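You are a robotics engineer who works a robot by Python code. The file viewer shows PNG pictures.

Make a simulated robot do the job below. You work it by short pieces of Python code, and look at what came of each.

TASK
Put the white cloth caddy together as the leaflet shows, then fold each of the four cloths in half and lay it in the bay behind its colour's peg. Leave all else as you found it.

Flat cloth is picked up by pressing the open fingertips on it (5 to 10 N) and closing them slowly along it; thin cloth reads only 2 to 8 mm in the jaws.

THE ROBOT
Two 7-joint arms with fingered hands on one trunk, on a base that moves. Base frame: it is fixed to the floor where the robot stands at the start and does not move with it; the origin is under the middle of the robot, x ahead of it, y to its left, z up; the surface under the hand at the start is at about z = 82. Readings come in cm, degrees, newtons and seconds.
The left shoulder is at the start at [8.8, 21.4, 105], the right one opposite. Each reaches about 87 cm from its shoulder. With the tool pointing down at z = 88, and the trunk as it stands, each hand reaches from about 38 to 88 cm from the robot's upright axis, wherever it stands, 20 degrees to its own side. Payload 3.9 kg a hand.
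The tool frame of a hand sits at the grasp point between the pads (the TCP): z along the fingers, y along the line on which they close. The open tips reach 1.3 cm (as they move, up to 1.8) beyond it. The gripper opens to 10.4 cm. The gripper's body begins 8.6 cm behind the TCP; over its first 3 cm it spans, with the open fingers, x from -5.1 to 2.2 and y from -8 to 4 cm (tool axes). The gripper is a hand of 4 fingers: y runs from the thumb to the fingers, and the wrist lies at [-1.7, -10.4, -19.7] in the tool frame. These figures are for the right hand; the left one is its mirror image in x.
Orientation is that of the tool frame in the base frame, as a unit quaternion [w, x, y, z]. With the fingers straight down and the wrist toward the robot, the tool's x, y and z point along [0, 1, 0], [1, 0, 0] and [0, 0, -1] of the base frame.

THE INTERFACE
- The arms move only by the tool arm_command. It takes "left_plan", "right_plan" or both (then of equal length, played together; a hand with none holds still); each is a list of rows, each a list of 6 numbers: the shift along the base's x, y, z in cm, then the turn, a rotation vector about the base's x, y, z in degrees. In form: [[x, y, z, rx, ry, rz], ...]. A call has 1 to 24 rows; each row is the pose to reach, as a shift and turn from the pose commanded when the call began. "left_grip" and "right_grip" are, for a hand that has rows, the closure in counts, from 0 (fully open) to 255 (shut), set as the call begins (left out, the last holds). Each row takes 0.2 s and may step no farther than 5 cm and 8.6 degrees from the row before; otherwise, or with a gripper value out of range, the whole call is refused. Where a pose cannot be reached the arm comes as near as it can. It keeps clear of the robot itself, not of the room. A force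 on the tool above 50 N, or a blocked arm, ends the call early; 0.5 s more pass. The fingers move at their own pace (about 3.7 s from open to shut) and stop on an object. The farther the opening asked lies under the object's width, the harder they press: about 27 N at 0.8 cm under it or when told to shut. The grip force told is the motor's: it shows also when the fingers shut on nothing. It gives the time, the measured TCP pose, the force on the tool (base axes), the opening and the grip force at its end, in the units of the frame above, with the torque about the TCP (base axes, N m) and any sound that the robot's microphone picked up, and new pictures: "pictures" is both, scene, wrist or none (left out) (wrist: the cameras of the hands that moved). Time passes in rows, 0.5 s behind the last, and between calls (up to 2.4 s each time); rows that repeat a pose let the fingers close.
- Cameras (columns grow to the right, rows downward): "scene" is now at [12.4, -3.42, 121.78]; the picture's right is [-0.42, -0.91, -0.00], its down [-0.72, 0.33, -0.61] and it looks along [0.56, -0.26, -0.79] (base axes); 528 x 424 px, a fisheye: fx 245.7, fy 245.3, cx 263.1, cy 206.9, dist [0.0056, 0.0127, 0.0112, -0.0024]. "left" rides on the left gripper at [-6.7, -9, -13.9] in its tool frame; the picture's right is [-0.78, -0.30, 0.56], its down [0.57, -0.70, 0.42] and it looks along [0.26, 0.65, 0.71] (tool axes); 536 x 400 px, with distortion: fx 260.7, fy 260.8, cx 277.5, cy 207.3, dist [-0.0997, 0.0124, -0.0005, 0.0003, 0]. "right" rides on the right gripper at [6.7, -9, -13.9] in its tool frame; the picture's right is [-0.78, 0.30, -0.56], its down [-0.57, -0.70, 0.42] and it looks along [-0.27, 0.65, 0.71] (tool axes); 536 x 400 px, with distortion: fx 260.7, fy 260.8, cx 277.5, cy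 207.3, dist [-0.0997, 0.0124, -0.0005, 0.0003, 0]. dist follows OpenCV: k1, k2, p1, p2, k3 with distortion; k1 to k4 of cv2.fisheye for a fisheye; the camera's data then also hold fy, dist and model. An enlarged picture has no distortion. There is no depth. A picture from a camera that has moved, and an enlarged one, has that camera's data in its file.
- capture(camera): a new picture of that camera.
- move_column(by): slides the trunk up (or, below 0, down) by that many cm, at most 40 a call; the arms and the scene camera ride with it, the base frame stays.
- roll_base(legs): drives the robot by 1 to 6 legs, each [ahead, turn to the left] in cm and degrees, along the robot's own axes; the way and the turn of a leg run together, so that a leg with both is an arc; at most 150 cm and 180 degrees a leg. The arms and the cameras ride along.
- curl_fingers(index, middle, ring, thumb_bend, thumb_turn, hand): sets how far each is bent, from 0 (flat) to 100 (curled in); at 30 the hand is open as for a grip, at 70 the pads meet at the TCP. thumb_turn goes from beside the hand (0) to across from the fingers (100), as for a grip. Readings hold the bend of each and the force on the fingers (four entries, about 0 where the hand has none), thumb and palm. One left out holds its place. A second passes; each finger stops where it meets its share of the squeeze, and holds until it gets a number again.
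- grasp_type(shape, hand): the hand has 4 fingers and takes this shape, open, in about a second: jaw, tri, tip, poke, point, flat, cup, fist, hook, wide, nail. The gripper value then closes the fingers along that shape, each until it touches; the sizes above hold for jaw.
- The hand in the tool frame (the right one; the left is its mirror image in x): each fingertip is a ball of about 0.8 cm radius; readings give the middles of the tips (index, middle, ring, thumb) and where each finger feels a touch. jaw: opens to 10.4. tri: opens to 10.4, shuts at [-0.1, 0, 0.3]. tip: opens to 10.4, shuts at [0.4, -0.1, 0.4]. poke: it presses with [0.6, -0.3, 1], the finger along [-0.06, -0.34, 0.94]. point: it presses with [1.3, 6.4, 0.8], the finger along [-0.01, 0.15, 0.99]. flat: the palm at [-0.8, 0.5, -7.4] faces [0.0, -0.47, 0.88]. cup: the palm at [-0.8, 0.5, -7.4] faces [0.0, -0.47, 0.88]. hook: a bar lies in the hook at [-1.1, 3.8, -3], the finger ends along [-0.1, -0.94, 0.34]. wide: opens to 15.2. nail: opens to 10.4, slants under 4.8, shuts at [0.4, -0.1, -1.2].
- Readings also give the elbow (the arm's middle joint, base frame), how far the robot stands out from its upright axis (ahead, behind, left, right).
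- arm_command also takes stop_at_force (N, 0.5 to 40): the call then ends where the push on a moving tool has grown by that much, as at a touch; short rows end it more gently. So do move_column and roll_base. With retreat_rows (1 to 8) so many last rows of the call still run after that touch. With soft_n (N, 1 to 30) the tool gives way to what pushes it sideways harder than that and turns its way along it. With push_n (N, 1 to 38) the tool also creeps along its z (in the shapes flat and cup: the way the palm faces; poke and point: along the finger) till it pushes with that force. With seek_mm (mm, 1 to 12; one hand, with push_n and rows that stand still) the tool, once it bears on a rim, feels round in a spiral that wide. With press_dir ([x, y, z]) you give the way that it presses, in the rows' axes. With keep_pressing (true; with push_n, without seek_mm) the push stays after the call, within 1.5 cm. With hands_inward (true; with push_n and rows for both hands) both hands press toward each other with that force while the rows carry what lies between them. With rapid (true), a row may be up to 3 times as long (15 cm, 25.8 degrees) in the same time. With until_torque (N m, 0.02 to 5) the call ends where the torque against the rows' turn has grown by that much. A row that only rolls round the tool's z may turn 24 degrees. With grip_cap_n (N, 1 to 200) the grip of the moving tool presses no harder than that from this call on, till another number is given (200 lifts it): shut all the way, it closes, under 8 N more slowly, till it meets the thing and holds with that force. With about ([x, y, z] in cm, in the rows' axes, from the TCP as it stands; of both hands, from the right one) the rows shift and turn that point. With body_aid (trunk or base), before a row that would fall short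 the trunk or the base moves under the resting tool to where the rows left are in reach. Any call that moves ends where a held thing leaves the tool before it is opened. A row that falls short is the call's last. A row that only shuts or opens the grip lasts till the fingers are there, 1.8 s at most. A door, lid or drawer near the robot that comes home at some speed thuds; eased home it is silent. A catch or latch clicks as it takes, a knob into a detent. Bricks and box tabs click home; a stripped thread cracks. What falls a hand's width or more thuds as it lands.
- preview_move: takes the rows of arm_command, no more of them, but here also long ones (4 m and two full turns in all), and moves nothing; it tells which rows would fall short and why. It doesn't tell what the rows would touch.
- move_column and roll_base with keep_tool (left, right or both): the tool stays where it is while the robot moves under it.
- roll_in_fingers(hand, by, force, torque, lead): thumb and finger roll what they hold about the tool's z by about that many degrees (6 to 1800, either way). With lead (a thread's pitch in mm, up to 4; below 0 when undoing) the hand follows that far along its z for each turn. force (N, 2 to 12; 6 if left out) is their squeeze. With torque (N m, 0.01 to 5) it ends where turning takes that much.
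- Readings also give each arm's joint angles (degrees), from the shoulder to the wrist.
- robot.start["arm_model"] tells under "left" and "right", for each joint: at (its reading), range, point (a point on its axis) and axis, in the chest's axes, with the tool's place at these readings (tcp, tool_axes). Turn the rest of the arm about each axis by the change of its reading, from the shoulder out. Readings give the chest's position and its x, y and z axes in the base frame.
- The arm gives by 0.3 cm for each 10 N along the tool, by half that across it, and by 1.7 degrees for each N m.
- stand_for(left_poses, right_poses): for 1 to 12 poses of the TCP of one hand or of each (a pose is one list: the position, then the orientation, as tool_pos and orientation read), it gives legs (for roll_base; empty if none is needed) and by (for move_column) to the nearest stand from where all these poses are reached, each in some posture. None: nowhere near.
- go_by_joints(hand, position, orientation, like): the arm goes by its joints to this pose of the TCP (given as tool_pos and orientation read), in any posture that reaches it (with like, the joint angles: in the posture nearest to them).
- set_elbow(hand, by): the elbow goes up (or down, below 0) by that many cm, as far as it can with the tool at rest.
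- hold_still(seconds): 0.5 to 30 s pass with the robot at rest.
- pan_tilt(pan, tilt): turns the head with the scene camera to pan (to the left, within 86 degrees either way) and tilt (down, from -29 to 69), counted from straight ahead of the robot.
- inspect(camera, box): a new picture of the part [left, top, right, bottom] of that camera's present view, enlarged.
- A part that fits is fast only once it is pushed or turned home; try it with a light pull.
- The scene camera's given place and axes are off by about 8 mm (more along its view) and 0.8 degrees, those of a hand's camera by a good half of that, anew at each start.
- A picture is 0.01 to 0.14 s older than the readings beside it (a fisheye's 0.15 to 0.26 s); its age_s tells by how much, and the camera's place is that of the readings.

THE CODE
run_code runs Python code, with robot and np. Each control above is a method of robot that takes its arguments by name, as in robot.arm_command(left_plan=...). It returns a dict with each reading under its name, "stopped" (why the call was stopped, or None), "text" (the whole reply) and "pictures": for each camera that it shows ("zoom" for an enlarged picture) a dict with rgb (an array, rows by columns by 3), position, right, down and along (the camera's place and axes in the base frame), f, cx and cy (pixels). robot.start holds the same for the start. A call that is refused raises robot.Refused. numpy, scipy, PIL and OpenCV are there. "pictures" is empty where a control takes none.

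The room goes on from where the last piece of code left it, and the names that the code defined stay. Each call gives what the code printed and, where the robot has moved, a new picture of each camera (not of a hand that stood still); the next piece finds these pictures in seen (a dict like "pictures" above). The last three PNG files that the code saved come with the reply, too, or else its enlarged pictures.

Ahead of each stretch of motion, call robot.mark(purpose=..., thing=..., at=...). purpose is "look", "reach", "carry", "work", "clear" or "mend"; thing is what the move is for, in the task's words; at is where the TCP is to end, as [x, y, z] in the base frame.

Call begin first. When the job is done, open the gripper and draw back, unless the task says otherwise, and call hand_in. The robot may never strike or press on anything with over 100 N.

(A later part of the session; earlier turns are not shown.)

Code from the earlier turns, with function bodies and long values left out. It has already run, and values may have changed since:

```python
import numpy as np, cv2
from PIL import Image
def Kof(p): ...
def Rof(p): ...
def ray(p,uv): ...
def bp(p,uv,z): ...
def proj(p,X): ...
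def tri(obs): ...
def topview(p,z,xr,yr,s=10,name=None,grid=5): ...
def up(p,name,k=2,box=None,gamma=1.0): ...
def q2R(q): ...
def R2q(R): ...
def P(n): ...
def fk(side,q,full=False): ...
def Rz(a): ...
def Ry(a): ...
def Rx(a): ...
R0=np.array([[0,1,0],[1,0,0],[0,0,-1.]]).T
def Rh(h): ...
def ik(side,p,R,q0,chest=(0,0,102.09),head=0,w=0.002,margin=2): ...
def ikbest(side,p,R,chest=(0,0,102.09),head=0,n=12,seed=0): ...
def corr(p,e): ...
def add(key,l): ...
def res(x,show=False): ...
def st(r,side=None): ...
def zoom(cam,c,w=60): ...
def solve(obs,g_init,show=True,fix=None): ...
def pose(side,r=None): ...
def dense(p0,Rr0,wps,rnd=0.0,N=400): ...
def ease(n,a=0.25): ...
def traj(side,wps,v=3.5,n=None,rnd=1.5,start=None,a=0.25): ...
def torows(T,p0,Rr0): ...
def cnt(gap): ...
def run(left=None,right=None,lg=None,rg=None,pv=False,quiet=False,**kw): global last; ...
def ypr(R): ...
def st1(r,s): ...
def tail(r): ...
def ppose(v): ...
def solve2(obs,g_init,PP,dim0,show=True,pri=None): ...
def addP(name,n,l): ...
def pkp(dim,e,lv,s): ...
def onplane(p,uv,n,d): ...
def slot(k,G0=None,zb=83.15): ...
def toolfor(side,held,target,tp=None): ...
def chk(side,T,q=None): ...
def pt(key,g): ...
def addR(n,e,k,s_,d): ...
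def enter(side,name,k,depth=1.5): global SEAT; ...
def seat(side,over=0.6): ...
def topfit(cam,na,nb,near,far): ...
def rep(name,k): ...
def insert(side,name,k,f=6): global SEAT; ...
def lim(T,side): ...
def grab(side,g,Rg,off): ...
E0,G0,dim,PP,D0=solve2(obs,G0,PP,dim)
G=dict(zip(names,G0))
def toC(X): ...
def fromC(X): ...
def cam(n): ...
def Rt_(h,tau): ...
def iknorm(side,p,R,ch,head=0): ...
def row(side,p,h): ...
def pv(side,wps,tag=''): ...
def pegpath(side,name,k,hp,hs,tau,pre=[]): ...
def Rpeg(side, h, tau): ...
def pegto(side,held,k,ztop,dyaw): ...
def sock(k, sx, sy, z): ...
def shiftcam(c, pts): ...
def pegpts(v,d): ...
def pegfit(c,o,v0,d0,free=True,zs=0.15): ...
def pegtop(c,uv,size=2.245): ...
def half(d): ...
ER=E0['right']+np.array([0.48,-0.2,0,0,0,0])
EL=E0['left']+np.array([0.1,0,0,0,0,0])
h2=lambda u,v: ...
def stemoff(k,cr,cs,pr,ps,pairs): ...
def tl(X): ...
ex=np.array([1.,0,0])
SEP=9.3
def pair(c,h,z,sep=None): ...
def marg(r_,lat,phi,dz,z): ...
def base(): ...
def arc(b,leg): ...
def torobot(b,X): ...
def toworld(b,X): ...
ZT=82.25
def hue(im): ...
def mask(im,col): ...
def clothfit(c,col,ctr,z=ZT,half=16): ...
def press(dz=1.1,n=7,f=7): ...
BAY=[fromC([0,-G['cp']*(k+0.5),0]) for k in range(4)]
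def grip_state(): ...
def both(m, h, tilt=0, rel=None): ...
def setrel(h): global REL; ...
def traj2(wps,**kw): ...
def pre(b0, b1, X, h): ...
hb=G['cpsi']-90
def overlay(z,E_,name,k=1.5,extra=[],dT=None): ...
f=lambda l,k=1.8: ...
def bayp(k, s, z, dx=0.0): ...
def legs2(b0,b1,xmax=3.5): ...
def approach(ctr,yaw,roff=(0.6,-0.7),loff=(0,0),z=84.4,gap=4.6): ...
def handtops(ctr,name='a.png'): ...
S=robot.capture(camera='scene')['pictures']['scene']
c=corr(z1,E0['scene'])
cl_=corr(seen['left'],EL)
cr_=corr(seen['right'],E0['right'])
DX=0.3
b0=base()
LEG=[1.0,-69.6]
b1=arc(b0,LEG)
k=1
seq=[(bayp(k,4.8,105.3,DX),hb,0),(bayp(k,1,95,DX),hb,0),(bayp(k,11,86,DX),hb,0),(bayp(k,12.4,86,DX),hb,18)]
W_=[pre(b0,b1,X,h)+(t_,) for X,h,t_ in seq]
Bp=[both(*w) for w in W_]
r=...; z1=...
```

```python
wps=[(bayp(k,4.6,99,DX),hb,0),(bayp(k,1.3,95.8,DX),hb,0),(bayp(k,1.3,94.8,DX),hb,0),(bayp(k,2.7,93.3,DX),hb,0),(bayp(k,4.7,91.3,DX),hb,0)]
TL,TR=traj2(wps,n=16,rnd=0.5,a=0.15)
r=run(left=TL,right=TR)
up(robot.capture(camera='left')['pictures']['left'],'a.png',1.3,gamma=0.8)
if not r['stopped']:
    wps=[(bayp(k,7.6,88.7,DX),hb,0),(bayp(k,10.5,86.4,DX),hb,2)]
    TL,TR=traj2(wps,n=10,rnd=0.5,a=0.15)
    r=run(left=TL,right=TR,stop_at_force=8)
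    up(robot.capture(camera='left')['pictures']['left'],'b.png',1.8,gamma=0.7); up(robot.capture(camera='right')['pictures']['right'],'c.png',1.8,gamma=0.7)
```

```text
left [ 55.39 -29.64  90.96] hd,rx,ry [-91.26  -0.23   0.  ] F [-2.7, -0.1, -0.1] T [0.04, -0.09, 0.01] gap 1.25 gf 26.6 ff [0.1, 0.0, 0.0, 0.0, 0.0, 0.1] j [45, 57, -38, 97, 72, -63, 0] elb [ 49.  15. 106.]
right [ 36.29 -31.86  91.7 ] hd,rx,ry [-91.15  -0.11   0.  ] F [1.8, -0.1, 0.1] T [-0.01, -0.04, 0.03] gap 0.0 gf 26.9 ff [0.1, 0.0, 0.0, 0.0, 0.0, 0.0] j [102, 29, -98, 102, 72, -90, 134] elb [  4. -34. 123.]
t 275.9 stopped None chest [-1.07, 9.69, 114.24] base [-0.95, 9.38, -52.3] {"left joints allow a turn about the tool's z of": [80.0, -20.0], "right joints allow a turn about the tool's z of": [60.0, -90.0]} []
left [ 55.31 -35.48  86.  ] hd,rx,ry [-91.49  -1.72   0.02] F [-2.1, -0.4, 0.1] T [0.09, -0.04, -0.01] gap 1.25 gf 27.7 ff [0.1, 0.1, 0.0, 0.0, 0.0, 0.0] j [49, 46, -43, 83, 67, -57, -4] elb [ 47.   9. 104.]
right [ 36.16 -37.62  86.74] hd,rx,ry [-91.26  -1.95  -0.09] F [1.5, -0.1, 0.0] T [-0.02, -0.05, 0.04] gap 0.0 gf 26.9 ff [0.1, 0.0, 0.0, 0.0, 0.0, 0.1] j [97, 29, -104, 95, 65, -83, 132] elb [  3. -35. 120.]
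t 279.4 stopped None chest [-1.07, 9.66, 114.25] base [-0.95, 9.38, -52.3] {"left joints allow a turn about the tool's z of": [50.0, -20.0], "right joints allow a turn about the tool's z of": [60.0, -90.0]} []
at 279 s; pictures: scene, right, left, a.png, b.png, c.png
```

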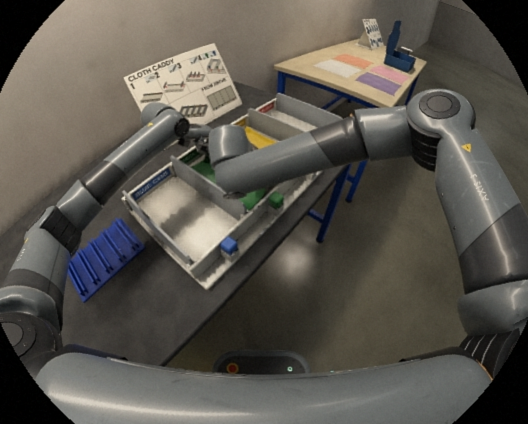

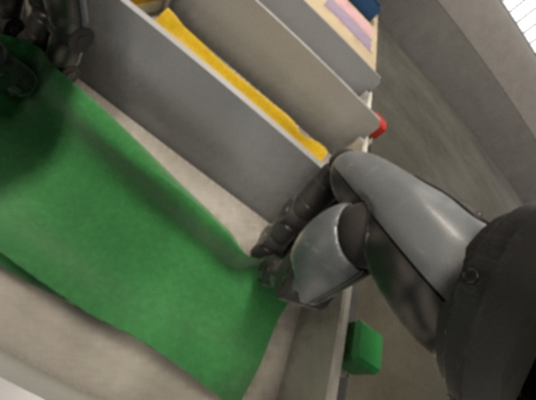

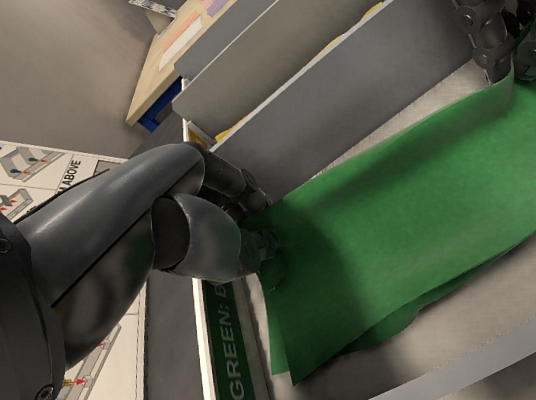

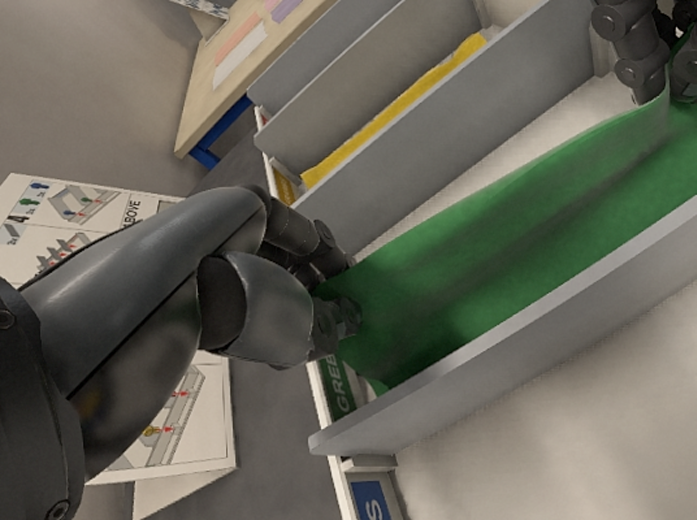

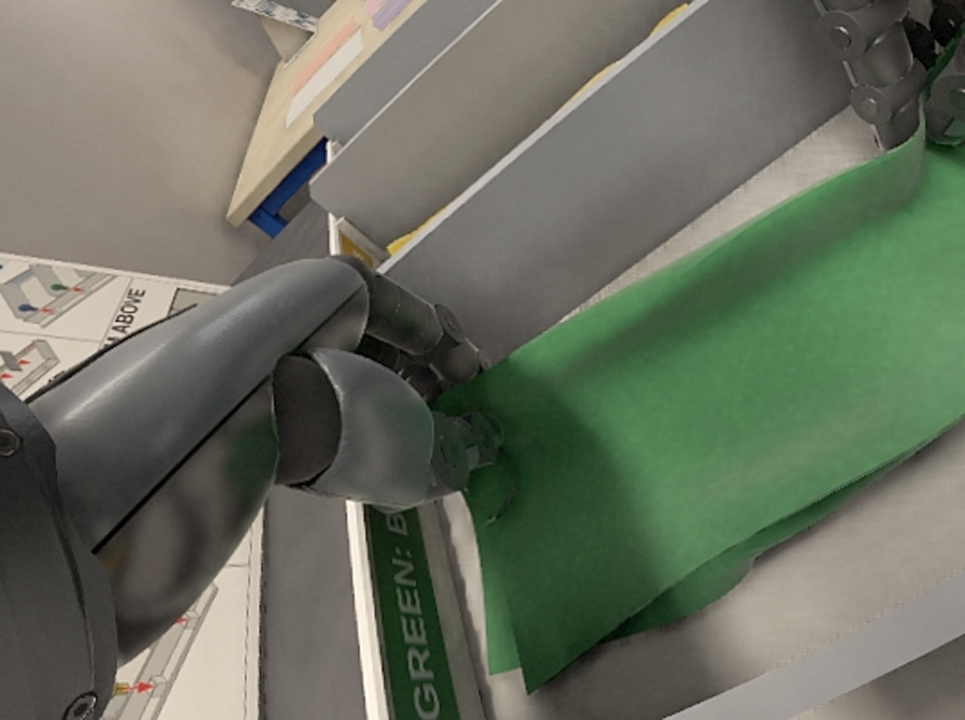

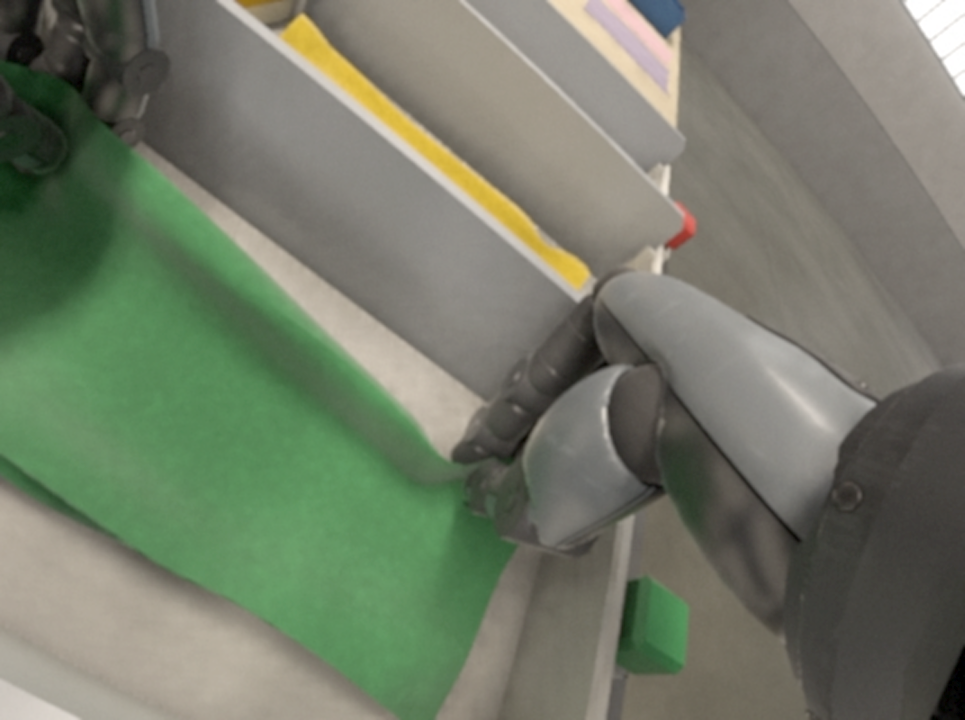

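```python
robot.mark(purpose='clear',thing='green cloth',at=[55.3,-34,101])
r=run(left=[pose('left')]*5,right=[pose('right')]*5,lg=cnt(3.4),rg=cnt(2.4))
print(r['left_fingertips'],r['right_fingertips'])
up(robot.capture(camera='left')['pictures']['left'],'b.png',1.8,gamma=0.7); up(robot.capture(camera='right')['pictures']['right'],'c.png',1.8,gamma=0.7)
```

```text
left [ 55.28 -35.45  86.04] hd,rx,ry [-91.38  -1.83   0.02] F [-0.4, -0.2, -0.2] T [0.02, -0.05, 0.03] gap 3.4 gf 0.1 ff [0.0, 0.1, 0.0, 0.1, 0.0, 0.0] j [49, 46, -43, 82, 67, -57, -4] elb [ 47.   9. 104.]
right [ 36.11 -37.33  86.68] hd,rx,ry [-91.15  -1.95   0.02] F [0.1, 5.1, -1.2] T [-0.1, -0.01, -0.03] gap 2.41 gf 0.0 ff [0.0, 5.2, 0.0, 0.1, 0.0, 0.1] j [97, 28, -104, 96, 65, -83, 132] elb [  3. -35. 120.]
t 281.5 stopped None chest [-1.08, 9.75, 114.25] base [-0.95, 9.38, -52.3] {'left_mean force': [-0.75, -0.23, -0.04], 'right_mean force': [0.06, 2.73, -0.72], 'right_touch': [None, [-1.13, 5.61, -3.12], None, None], "left joints allow a turn about the tool's z of": [50.0, -20.0], "right joints allow a turn about the tool's z of": [60.0, -90.0]} []
[[-0.91, 2.49, 0.48], [1.1, 2.38, 0.34], [3.17, 2.38, 0.01], [-0.04, -2.62, 0.27]] [[0.94, 2.01, 0.42], [-1.13, 2.0, 0.41], [-3.04, 1.99, 0.07], [-0.02, -2.08, 0.31]]
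at 282 s; pictures: scene, right, left, b.png, c.png
```

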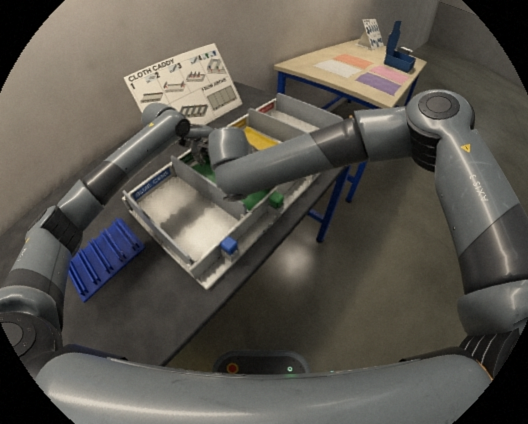

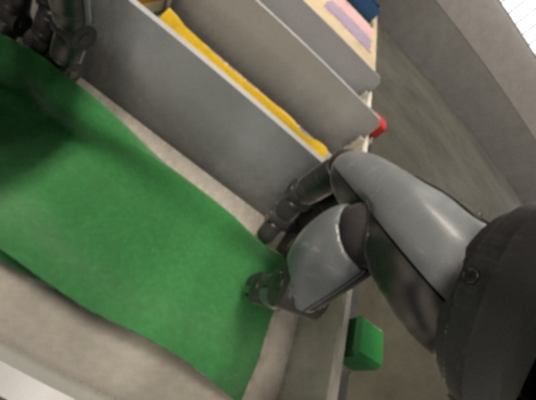

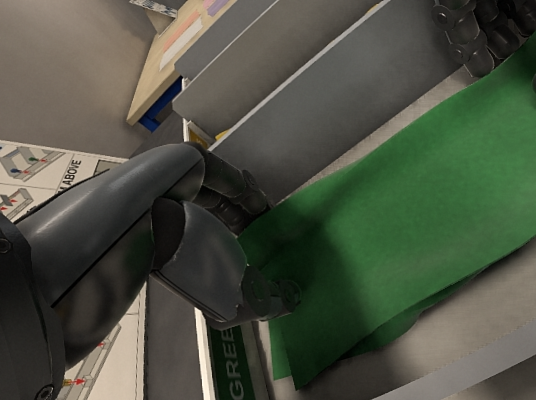

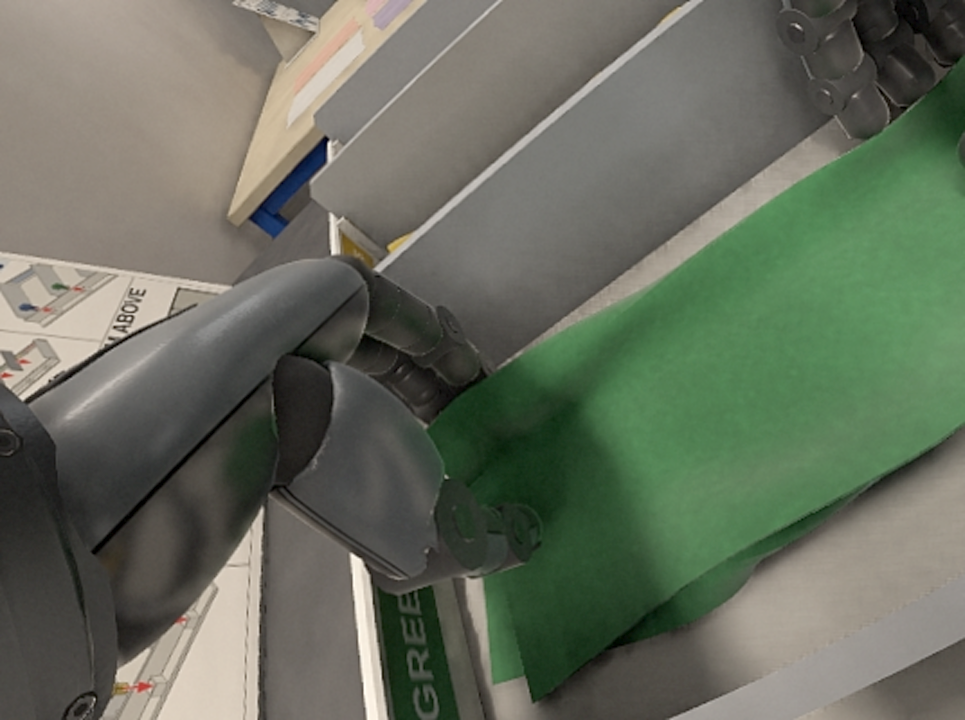

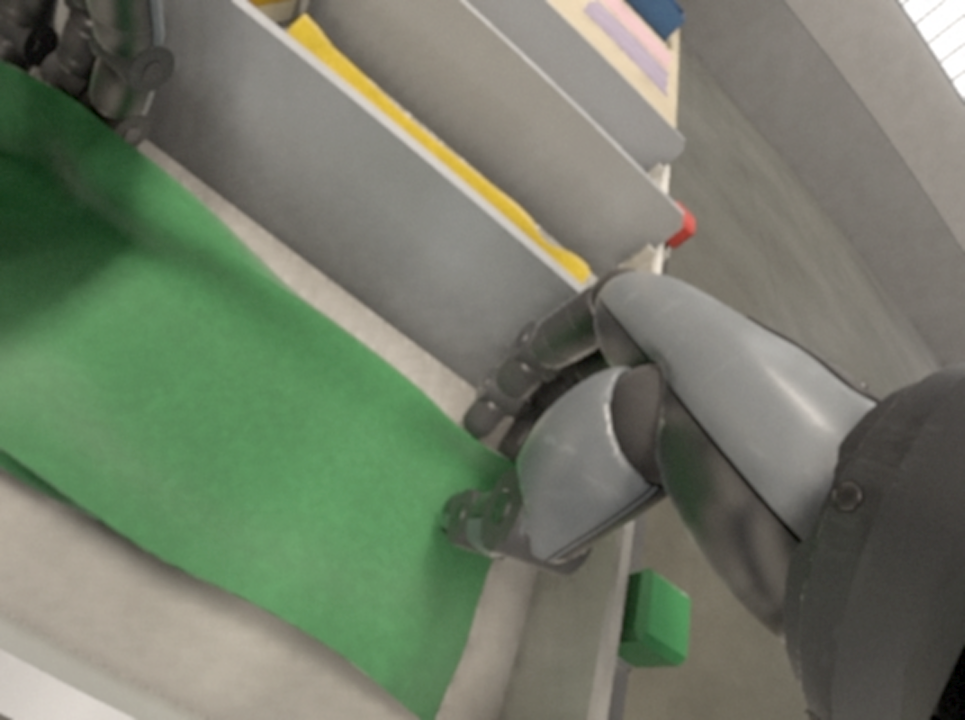

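```python
pl,Rl=pose('left'); pr,Rr=pose('right')
Rf=lambda t_:Rz(hb)@Ry(-t_)@R0
TL=traj('left',[(pl+[0,-1.3,1.0],Rf(12)),(pl+[0,-1.5,5.5],Rf(12)),(pl+[0,1,15],Rf(0))],n=10,rnd=0.8)
TR=traj('right',[(pr+[0,0.9,1.0],Rf(5)),(pr+[0,1.3,5.5],Rf(5)),(pr+[0,3,14.6],Rf(0))],n=10,rnd=0.8)
r=run(left=TL,right=TR)
def baytops(k,name='a.png'):
    y0=2*round(BAY[k][1]/2)
    ims=[topview(corr(robot.capture(camera=s_)['pictures'][s_],E_),z_,(28,62),(y0-12,y0+12),20,grid=2) for s_,E_,z_ in (('left',EL,83.3),('right',ER,83.8))]
    Image.fromarray(np.hstack(ims)).save(name)
baytops(1)
S=robot.capture(camera='scene')['pictures']['scene']; z1=zoom('scene',proj(S,BAY[1]+[0,0,85])[0],110); up(z1,'b.png',1.5,gamma=0.8)
```

```text
left [ 55.29 -34.49 101.  ] hd,rx,ry [-91.15  -0.11   0.12] F [-0.2, -0.5, 0.0] T [0.07, -0.03, 0.0] gap 3.4 gf 0.0 ff [0.0, 0.0, 0.0, 0.0, 0.0, 0.1] j [61, 52, -38, 87, 75, -72, 1] elb [ 49.   9. 110.]
right [ 36.16 -34.63 101.36] hd,rx,ry [-91.49   0.23  -0.12] F [-0.1, 0.3, -0.2] T [-0.05, -0.02, 0.01] gap 2.38 gf 0.0 ff [0.0, 0.0, 0.1, 0.0, 0.0, 0.0] j [108, 35, -93, 101, 79, -93, 125] elb [  1. -34. 127.]
t 284.0 stopped None chest [-1.09, 9.69, 114.3] base [-0.95, 9.38, -52.3] {"left joints allow a turn about the tool's z of": [60.0, -10.0], "right joints allow a turn about the tool's z of": [50.0, -200.0]} []
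at 284 s; pictures: scene, right, left, a.png, b.png
```

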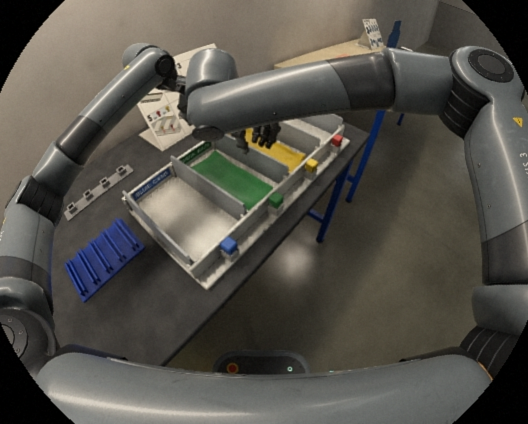

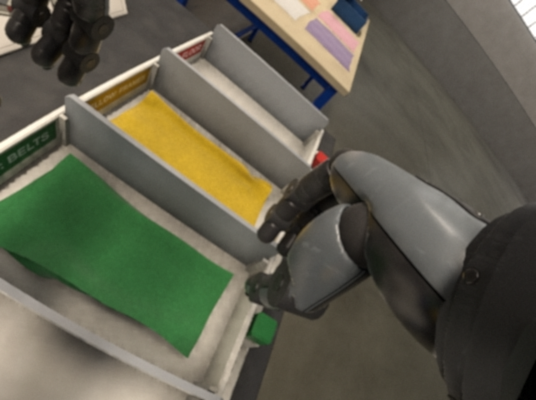

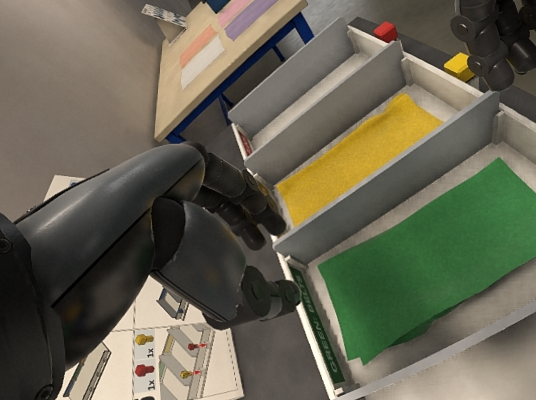

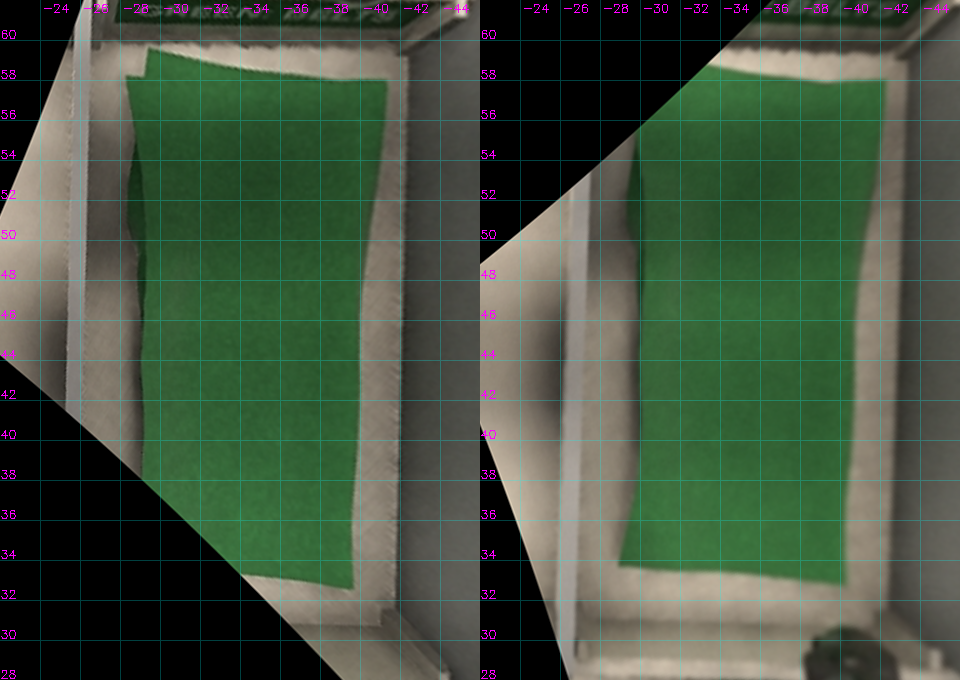

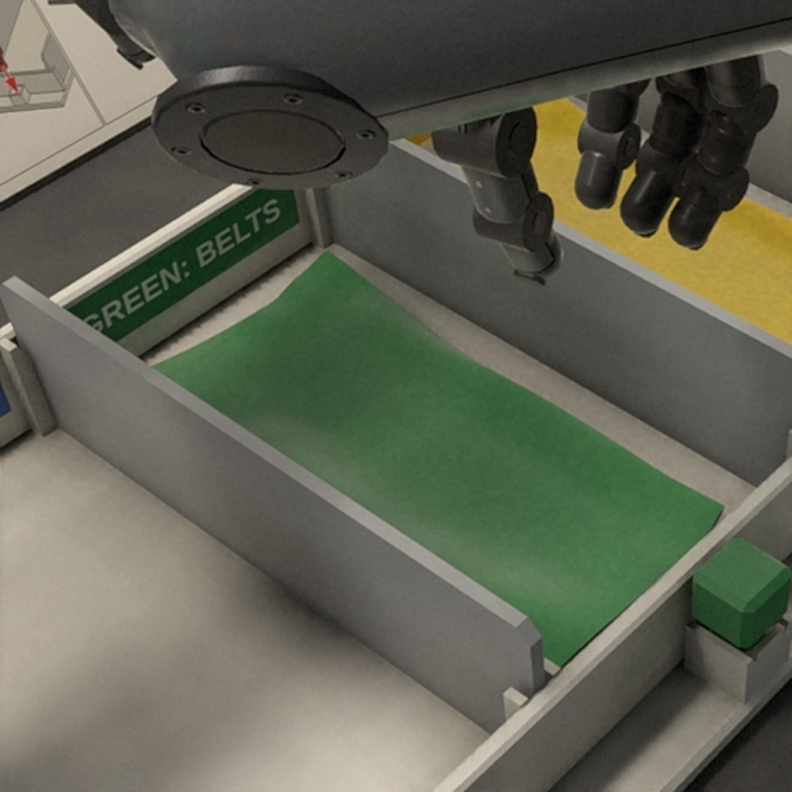

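```python
import inspect as _i
baytops(1,'a.png')
cl=robot.capture(camera='left')['pictures']['left']; cr=robot.capture(camera='right')['pictures']['right']; cs=robot.capture(camera='scene')['pictures']['scene']
Image.fromarray(np.hstack([cv2.resize(np.ascontiguousarray(cl['rgb']),None,fx=1.5,fy=1.5),cv2.resize(np.ascontiguousarray(cr['rgb']),None,fx=1.5,fy=1.5)])).save('b.png')
Image.fromarray(cv2.resize(np.ascontiguousarray(cs['rgb']),None,fx=2,fy=2)).save('c.png')
print(SEP,ZT,G)
```

```text
9.3 82.25 {'cx': np.float64(46.041578196715214), 'cy': np.float64(-8.85772942597632), 'cpsi': np.float64(-1.2578390469095424), 'cp': np.float64(16.88253569028362), 'cz': np.float64(87.94885289733428), 'cd': np.float64(0.8544229453241857), 'cL': np.float64(14.296855041290199), 'rx': np.float64(55.24399728252734), 'ry': np.float64(15.686857493329201), 'rpsi': np.float64(-1.4998505230211365), 'rp': np.float64(4.548073937107667), 'rz': np.float64(90.10270706146567), 'rL': np.float64(14.056299480334568), 'gx': np.float64(79.04271902970555), 'gy': np.float64(5.814894179016676), 'gpsi': np.float64(-0.8661566887751299), 'gp': np.float64(6.953852426133913), 'gz': np.float64(87.89154709298855)}
at 284 s; pictures: a.png, b.png, c.png
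```

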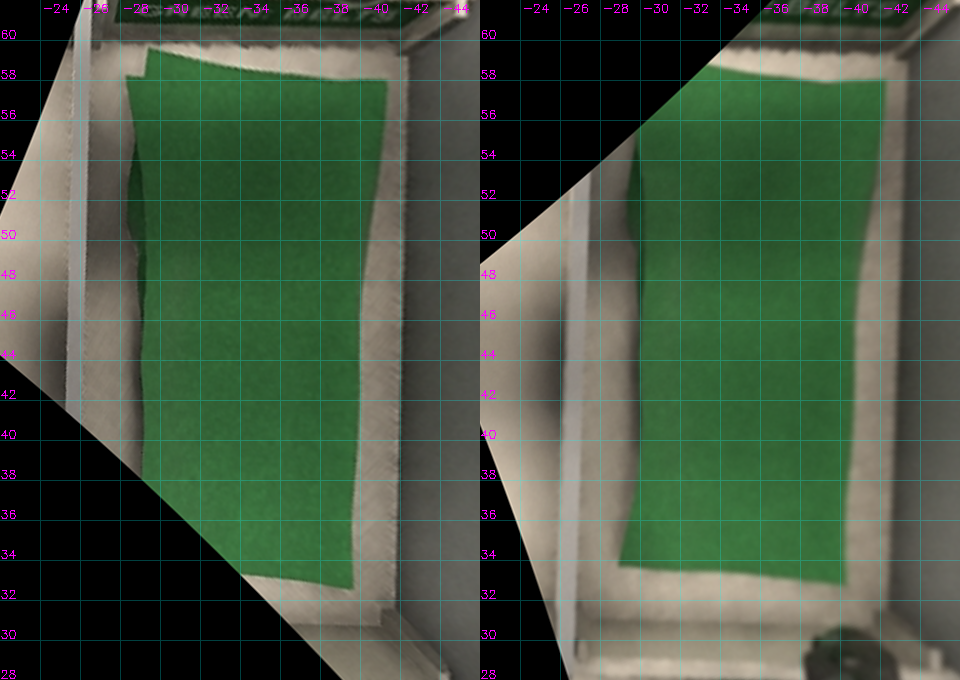

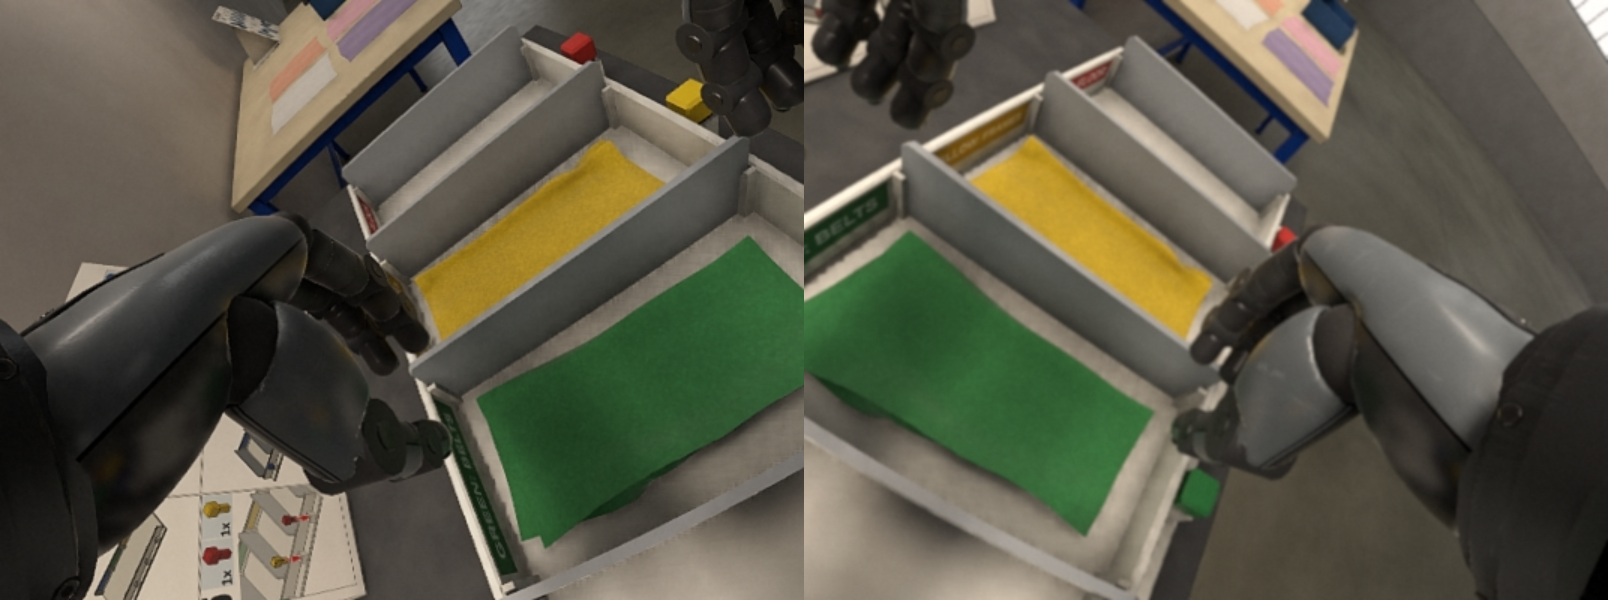

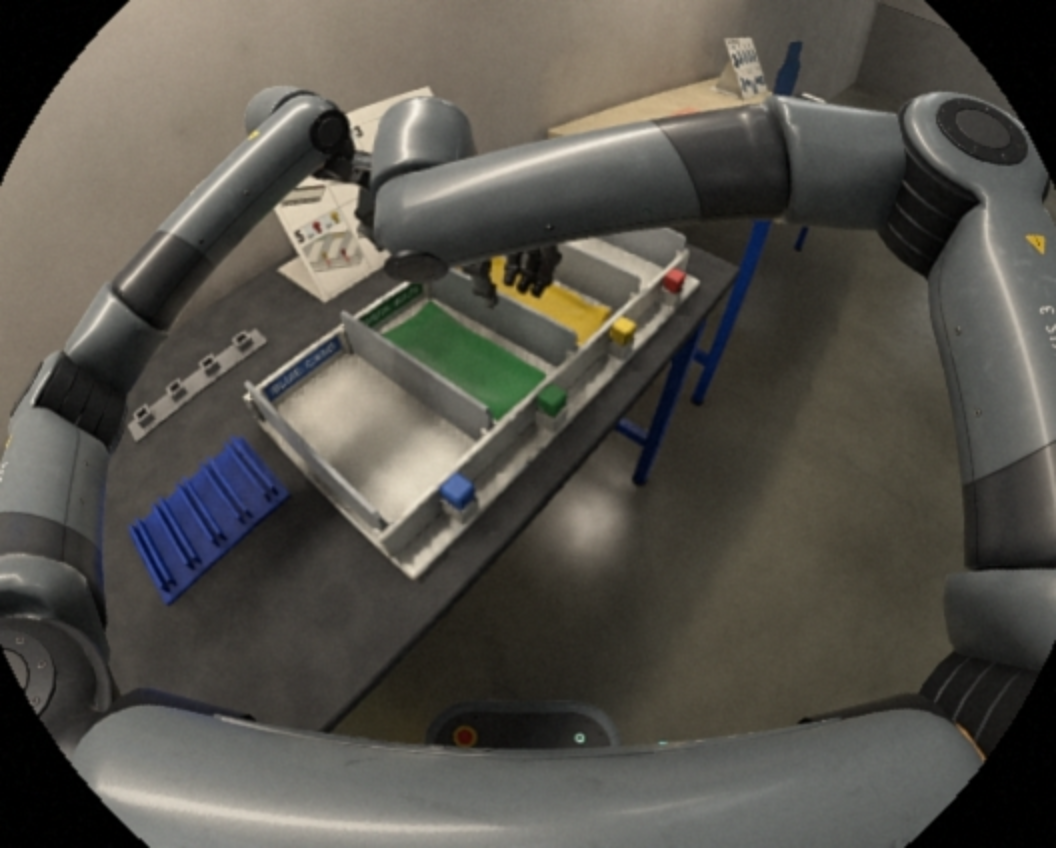

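```python
z1=zoom('left',(400,330),150); z2=zoom('left',(480,280),120); z3=zoom('right',(50,265),120); z4=zoom('right',(140,325),130)
def rs(z,w=760): 
    a=np.ascontiguousarray(z['rgb']); return cv2.resize(a,(w,int(w*400/536)),interpolation=cv2.INTER_CUBIC)
im=np.vstack([np.hstack([rs(z1),rs(z2)]),np.hstack([rs(z3),rs(z4)])])
im=(255*(im/255.)**0.7).astype(np.uint8)
Image.fromarray(im).save('a.png')
```

```text
at 284 s; pictures: a.png
```

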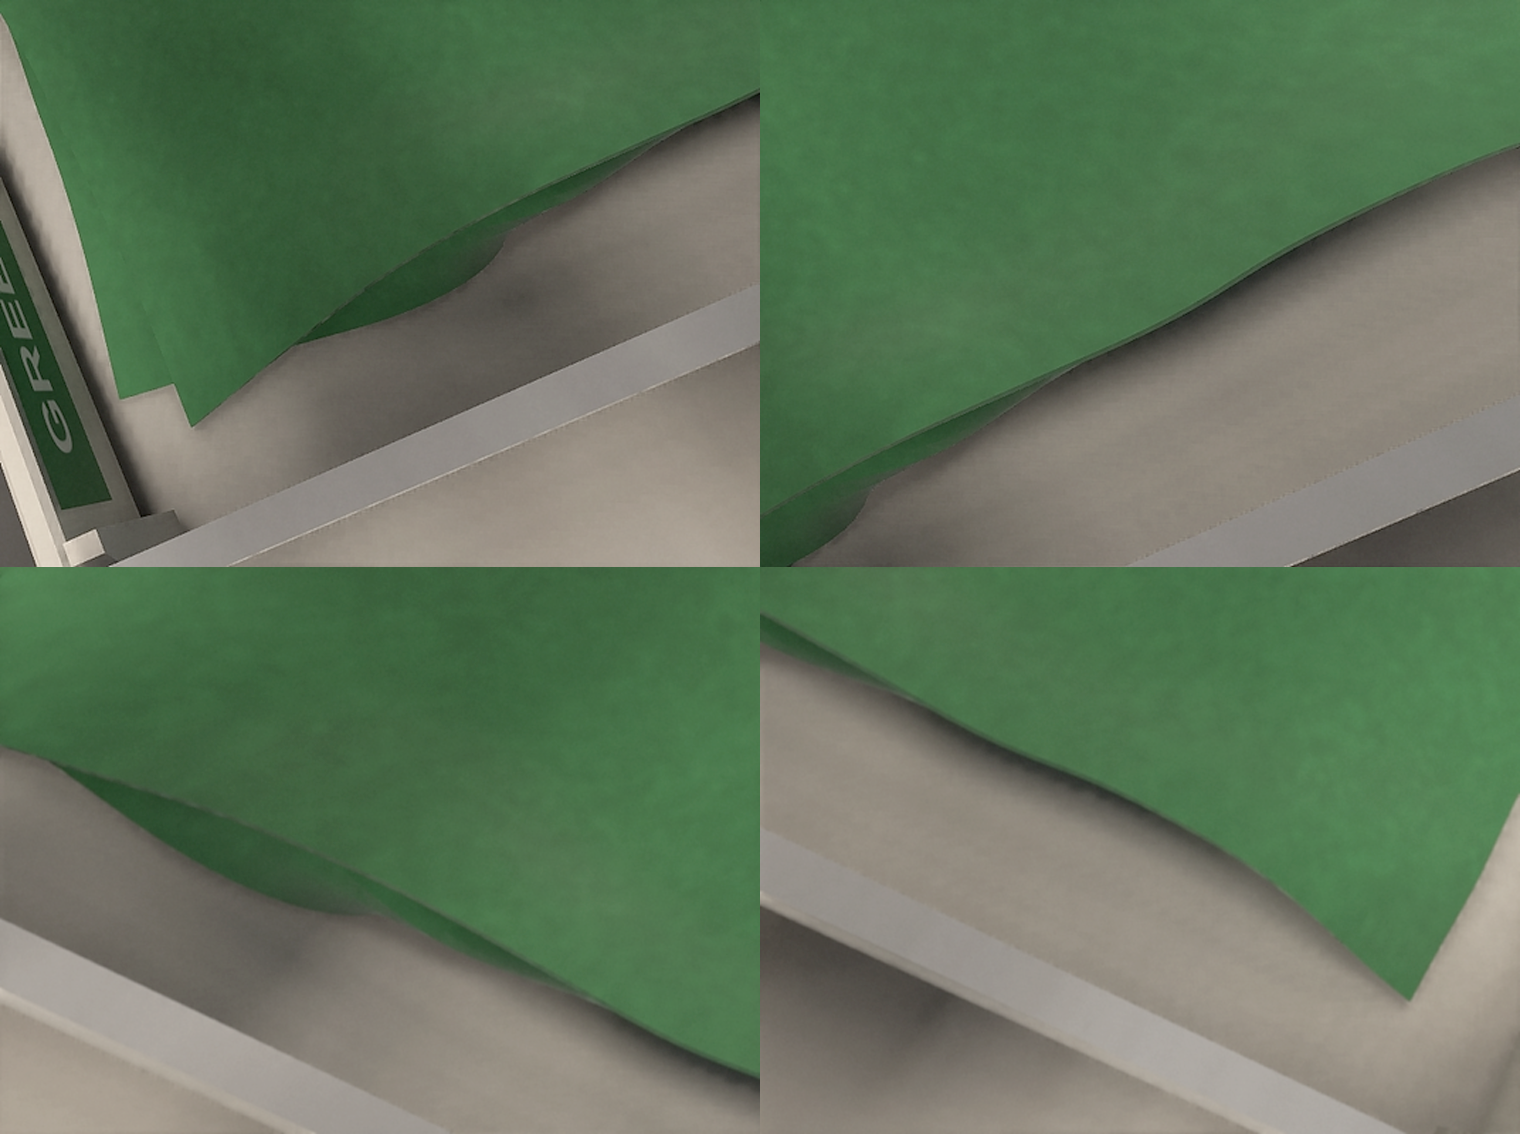

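```python
def zat(cam,X,w,E_):
    c=robot.capture(camera=cam)['pictures'][cam]; q=proj(corr(c,E_),np.array([X],float))[0]
    return corr(zoom(cam,q,w),E_)
zs=zat('scene',[38,-32,83.5],70,E0['scene']); zr=zat('right',[38,-33,83.5],170,ER); zl=zat('left',[40,-34,83.5],150,EL)
def g(a,p=0.7): return (255*(a/255.)**p).astype(np.uint8)
def enh(a):
    gch=a[...,1].astype(float); m=(a[...,1]>1.25*a[...,0])
    lo,hi=np.percentile(gch[m],[1,99.5]); return np.clip((gch-lo)/(hi-lo)*255,0,255).astype(np.uint8)
Image.fromarray(g(zs['rgb'])).save('a.png')
tv=[topview(c,83.6,(30,48),(-44,-26),30,grid=0) for c in (zl,zr,zs)]
Image.fromarray(np.vstack([np.hstack([g(t) for t in tv]),np.dstack([np.hstack([enh(t) for t in tv])]*3)])).save('b.png')
print(zs['rgb'].shape,zs['position'],zr['position'],zl['position'])
```

```text
(528, 528, 3) [  7.38  -0.81 133.86] [ 42.77 -25.77 115.95] [ 48.56 -25.24 114.74]
at 284 s; pictures: a.png, b.png
```

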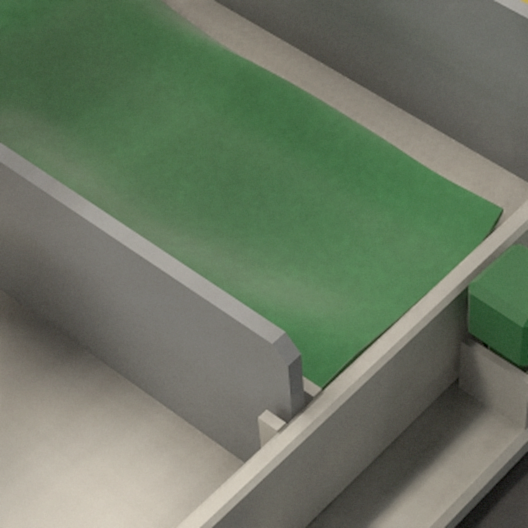

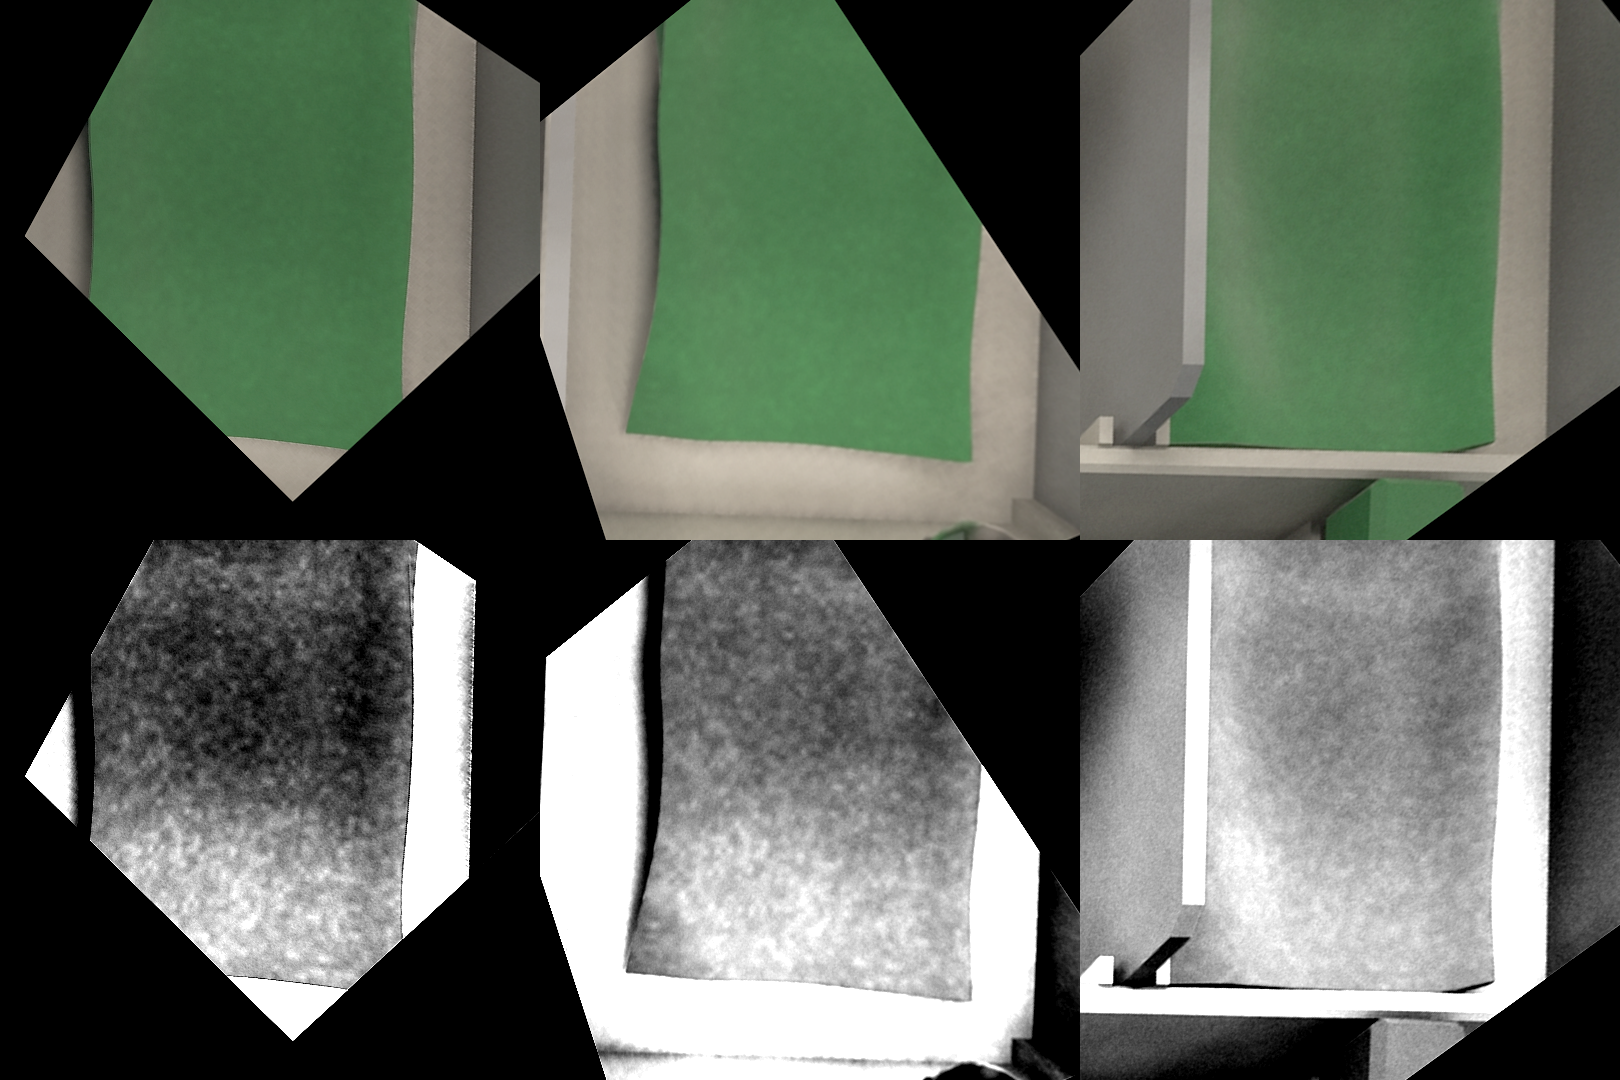

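```python
from scipy.ndimage import gaussian_filter as gf
def mosaic(cam,E_,pts,w,z,xr,yr,s=30):
    acc=None
    for X in pts:
        t=topview(zat(cam,[X[0],X[1],z],w,E_),z,xr,yr,s,grid=0).astype(float)
        v=(t.sum(2)>0).astype(np.uint8); v=cv2.erode(v,np.ones((9,9),np.uint8)).astype(float)
        m=((t[...,1]>1.25*t[...,0])&(v>0)).astype(np.uint8); m=cv2.erode(m,np.ones((7,7),np.uint8)).astype(float)
        gch=t[...,1]; hp=(gf(gch*m,1.5)/(gf(m,1.5)+1e-6)-gf(gch*m,9)/(gf(m,9)+1e-6))*m
        hp=np.clip(hp,-4,4)
        if acc is None: acc=[hp*0,m*0]
        acc[0]+=hp; acc[1]+=m
    return acc[0]/np.maximum(acc[1],1),(acc[1]>0)
xr,yr=(31,61),(-44,-26)
pts=[(x,y) for x in (36,42,48,55) for y in (-31.5,-37.5)]
A_,mA=mosaic('left',EL,pts,110,83.6,xr,yr); B_,mB=mosaic('right',ER,pts,110,83.6,xr,yr)
sc=[];sh=[]
for du in range(5,30,1):
    for dv in range(-25,26,1):
        Bs=np.roll(B_,(-dv,-du),(0,1)); 
        num=cv2.GaussianBlur((A_*Bs).astype(np.float32),(0,0),18)[::6,::6]
        sc.append(num); sh.append((du,dv))
sc=np.array(sc); sh=np.array(sh)
den=np.sqrt(cv2.GaussianBlur((A_*A_).astype(np.float32),(0,0),18)*cv2.GaussianBlur((B_*B_).astype(np.float32),(0,0),18))[::6,::6]+1e-6
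bi=sc.argmax(0); q=sc.max(0)/den; DU=sh[bi,0]; DV=sh[bi,1]
np.set_printoptions(linewidth=200)
for r in range(10,145,5):
    print('%5.1f'%(xr[1]-r*6/30),' '.join(('%3d/%2d'%(DV[r,c],DU[r,c]) if (q[r,c]>0.35 and mA[r*6,c*6]) else '   .  ') for c in range(15,80,5)))
print('     ',' '.join('%6.1f'%(yr[1]-c*6/30) for c in range(15,80,5)))
```

```text
59.0    .    19/29    .      .      .      .      .      .      .      .      .      .      .  
 58.0    .    16/29  19/28  19/27 -10/22    .    25/22  24/ 5   0/29    .      .      .      .  
 57.0  25/29  16/29  17/29  19/26    .      .      .      .      .     0/29    .      .      .  
 56.0  17/29  -3/29  -4/14    .      .      .      .      .      .    -1/29   0/29    .      .  
 55.0  -5/29    .      .      .      .      .    -4/29    .   -21/ 8    .   -25/ 5    .      .  
 54.0  -5/29  -3/29  -2/29    .      .      .      .     1/29    .      .      .      .      .  
 53.0 -16/29  -3/29  -1/29   0/29   0/29   1/29   1/29   1/29    .      .      .      .      .  
 52.0  -5/29  -4/29  -2/29  -1/29   0/29   1/29   2/29    .      .      .      .      .      .  
 51.0  -5/29  -5/29  -3/29  -2/29   0/29   2/29   2/29    .      .    21/14    .      .      .  
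 50.0  -4/29  -5/29  -4/29  -2/29   2/29   2/29   3/29   4/29   4/29  22/12    .      .      .  
 49.0  25/29  -5/29    .     0/29   2/29   2/29   3/29   4/29   4/29    .      .      .      .  
 48.0  11/29  -5/29  -2/29   1/29   3/29   3/29   3/29   4/29   5/29    .     1/29    .      .  
 47.0  -7/29  -4/29  -1/29   2/29   3/29   3/29   4/29   4/29   4/29   2/29   1/29    .      .  
 46.0    .    -4/29  -1/29   2/29   3/29   3/29   4/29   4/29   4/29   3/29   1/29    .      .  
 45.0    .    -3/29   0/29   2/29   4/29   4/29   4/29   5/29   4/29   3/29   1/29    .      .  
 44.0    .    -2/29   1/29   3/29   4/29   4/29   5/29   5/29   5/29   3/29   1/29    .      .  
 43.0    .    -2/29   2/29   3/29   4/29   5/29   5/29   5/29   5/29   4/29   2/29    .      .  
 42.0    .    -1/29   2/29   3/29   5/29   5/29   6/29   6/29   5/29   4/29   3/29    .      .  
 41.0    .    -2/29   2/28   4/28   5/29   6/29   6/29   6/29   6/29   4/29   2/29    .      .  
 40.0    .    -1/28   2/28   4/28   5/29   6/29   6/29   6/29   6/29   4/29   2/29    .      .  
 39.0    .     0/28   3/28   4/28   5/28   6/28   7/29   6/29   6/29   5/29   3/29    .      .  
 38.0    .     1/27   2/28   4/28   6/28   7/28   7/28   7/29   7/29   5/29   3/29    .      .  
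 37.0    .      .     3/27   5/27   6/28   7/28   7/28   7/28   7/29   6/29   3/29    .      .  
 36.0    .      .      .     5/27   7/27   7/28   7/28   7/28   7/28   6/28   4/28    .      .  
 35.0    .      .      .      .     7/27   7/27   7/27   8/28   7/28   6/28   5/29    .      .  
 34.0    .      .      .      .      .     7/27   8/27   8/27   7/27   6/28   4/28    .      .  
 33.0    .      .      .      .      .      .      .      .      .      .     4/28    .      .  
       -29.0  -30.0  -31.0  -32.0  -33.0  -34.0  -35.0  -36.0  -37.0  -38.0  -39.0  -40.0  -41.0
at 284 s; pictures: 466_zoom.png, 468_zoom.png, 470_zoom.png
```

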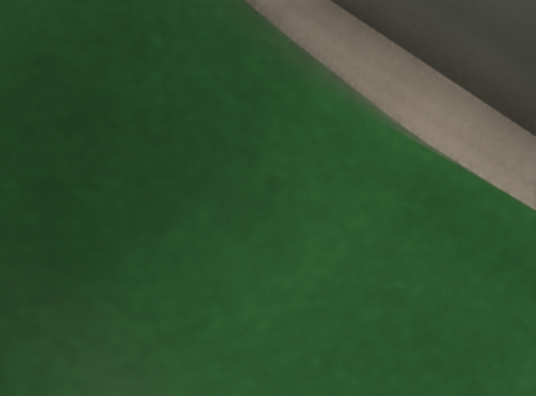

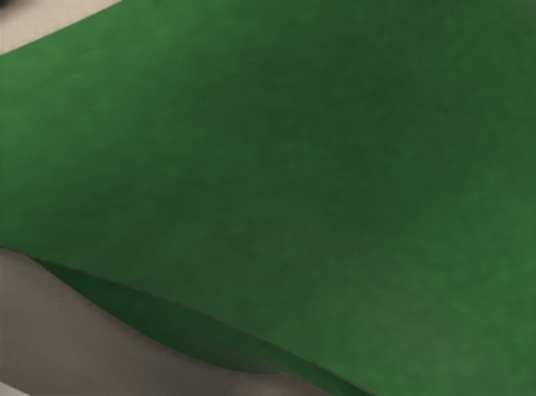

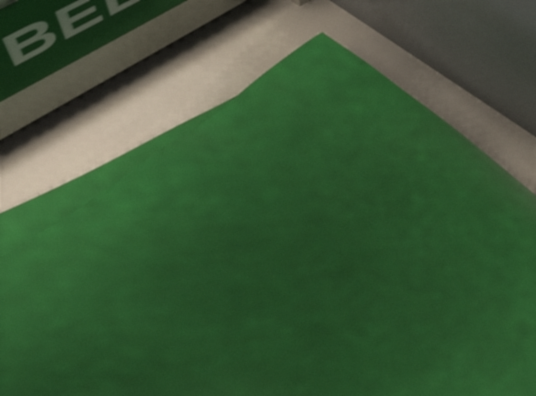

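```python
ims=[]
for X in ([33.5,-30.5,84],[33.3,-36,84]):
    z=zat('scene',X,26,E0['scene']); ims.append(g(z['rgb'],0.55))
z=zat('right',[34.5,-30.5,83.6],60,ER); a=g(z['rgb'],0.6); ims.append(cv2.resize(a,(int(536*528/400),528)))
Image.fromarray(np.hstack(ims)).save('a.png')
```

```text
at 284 s; pictures: a.png
```

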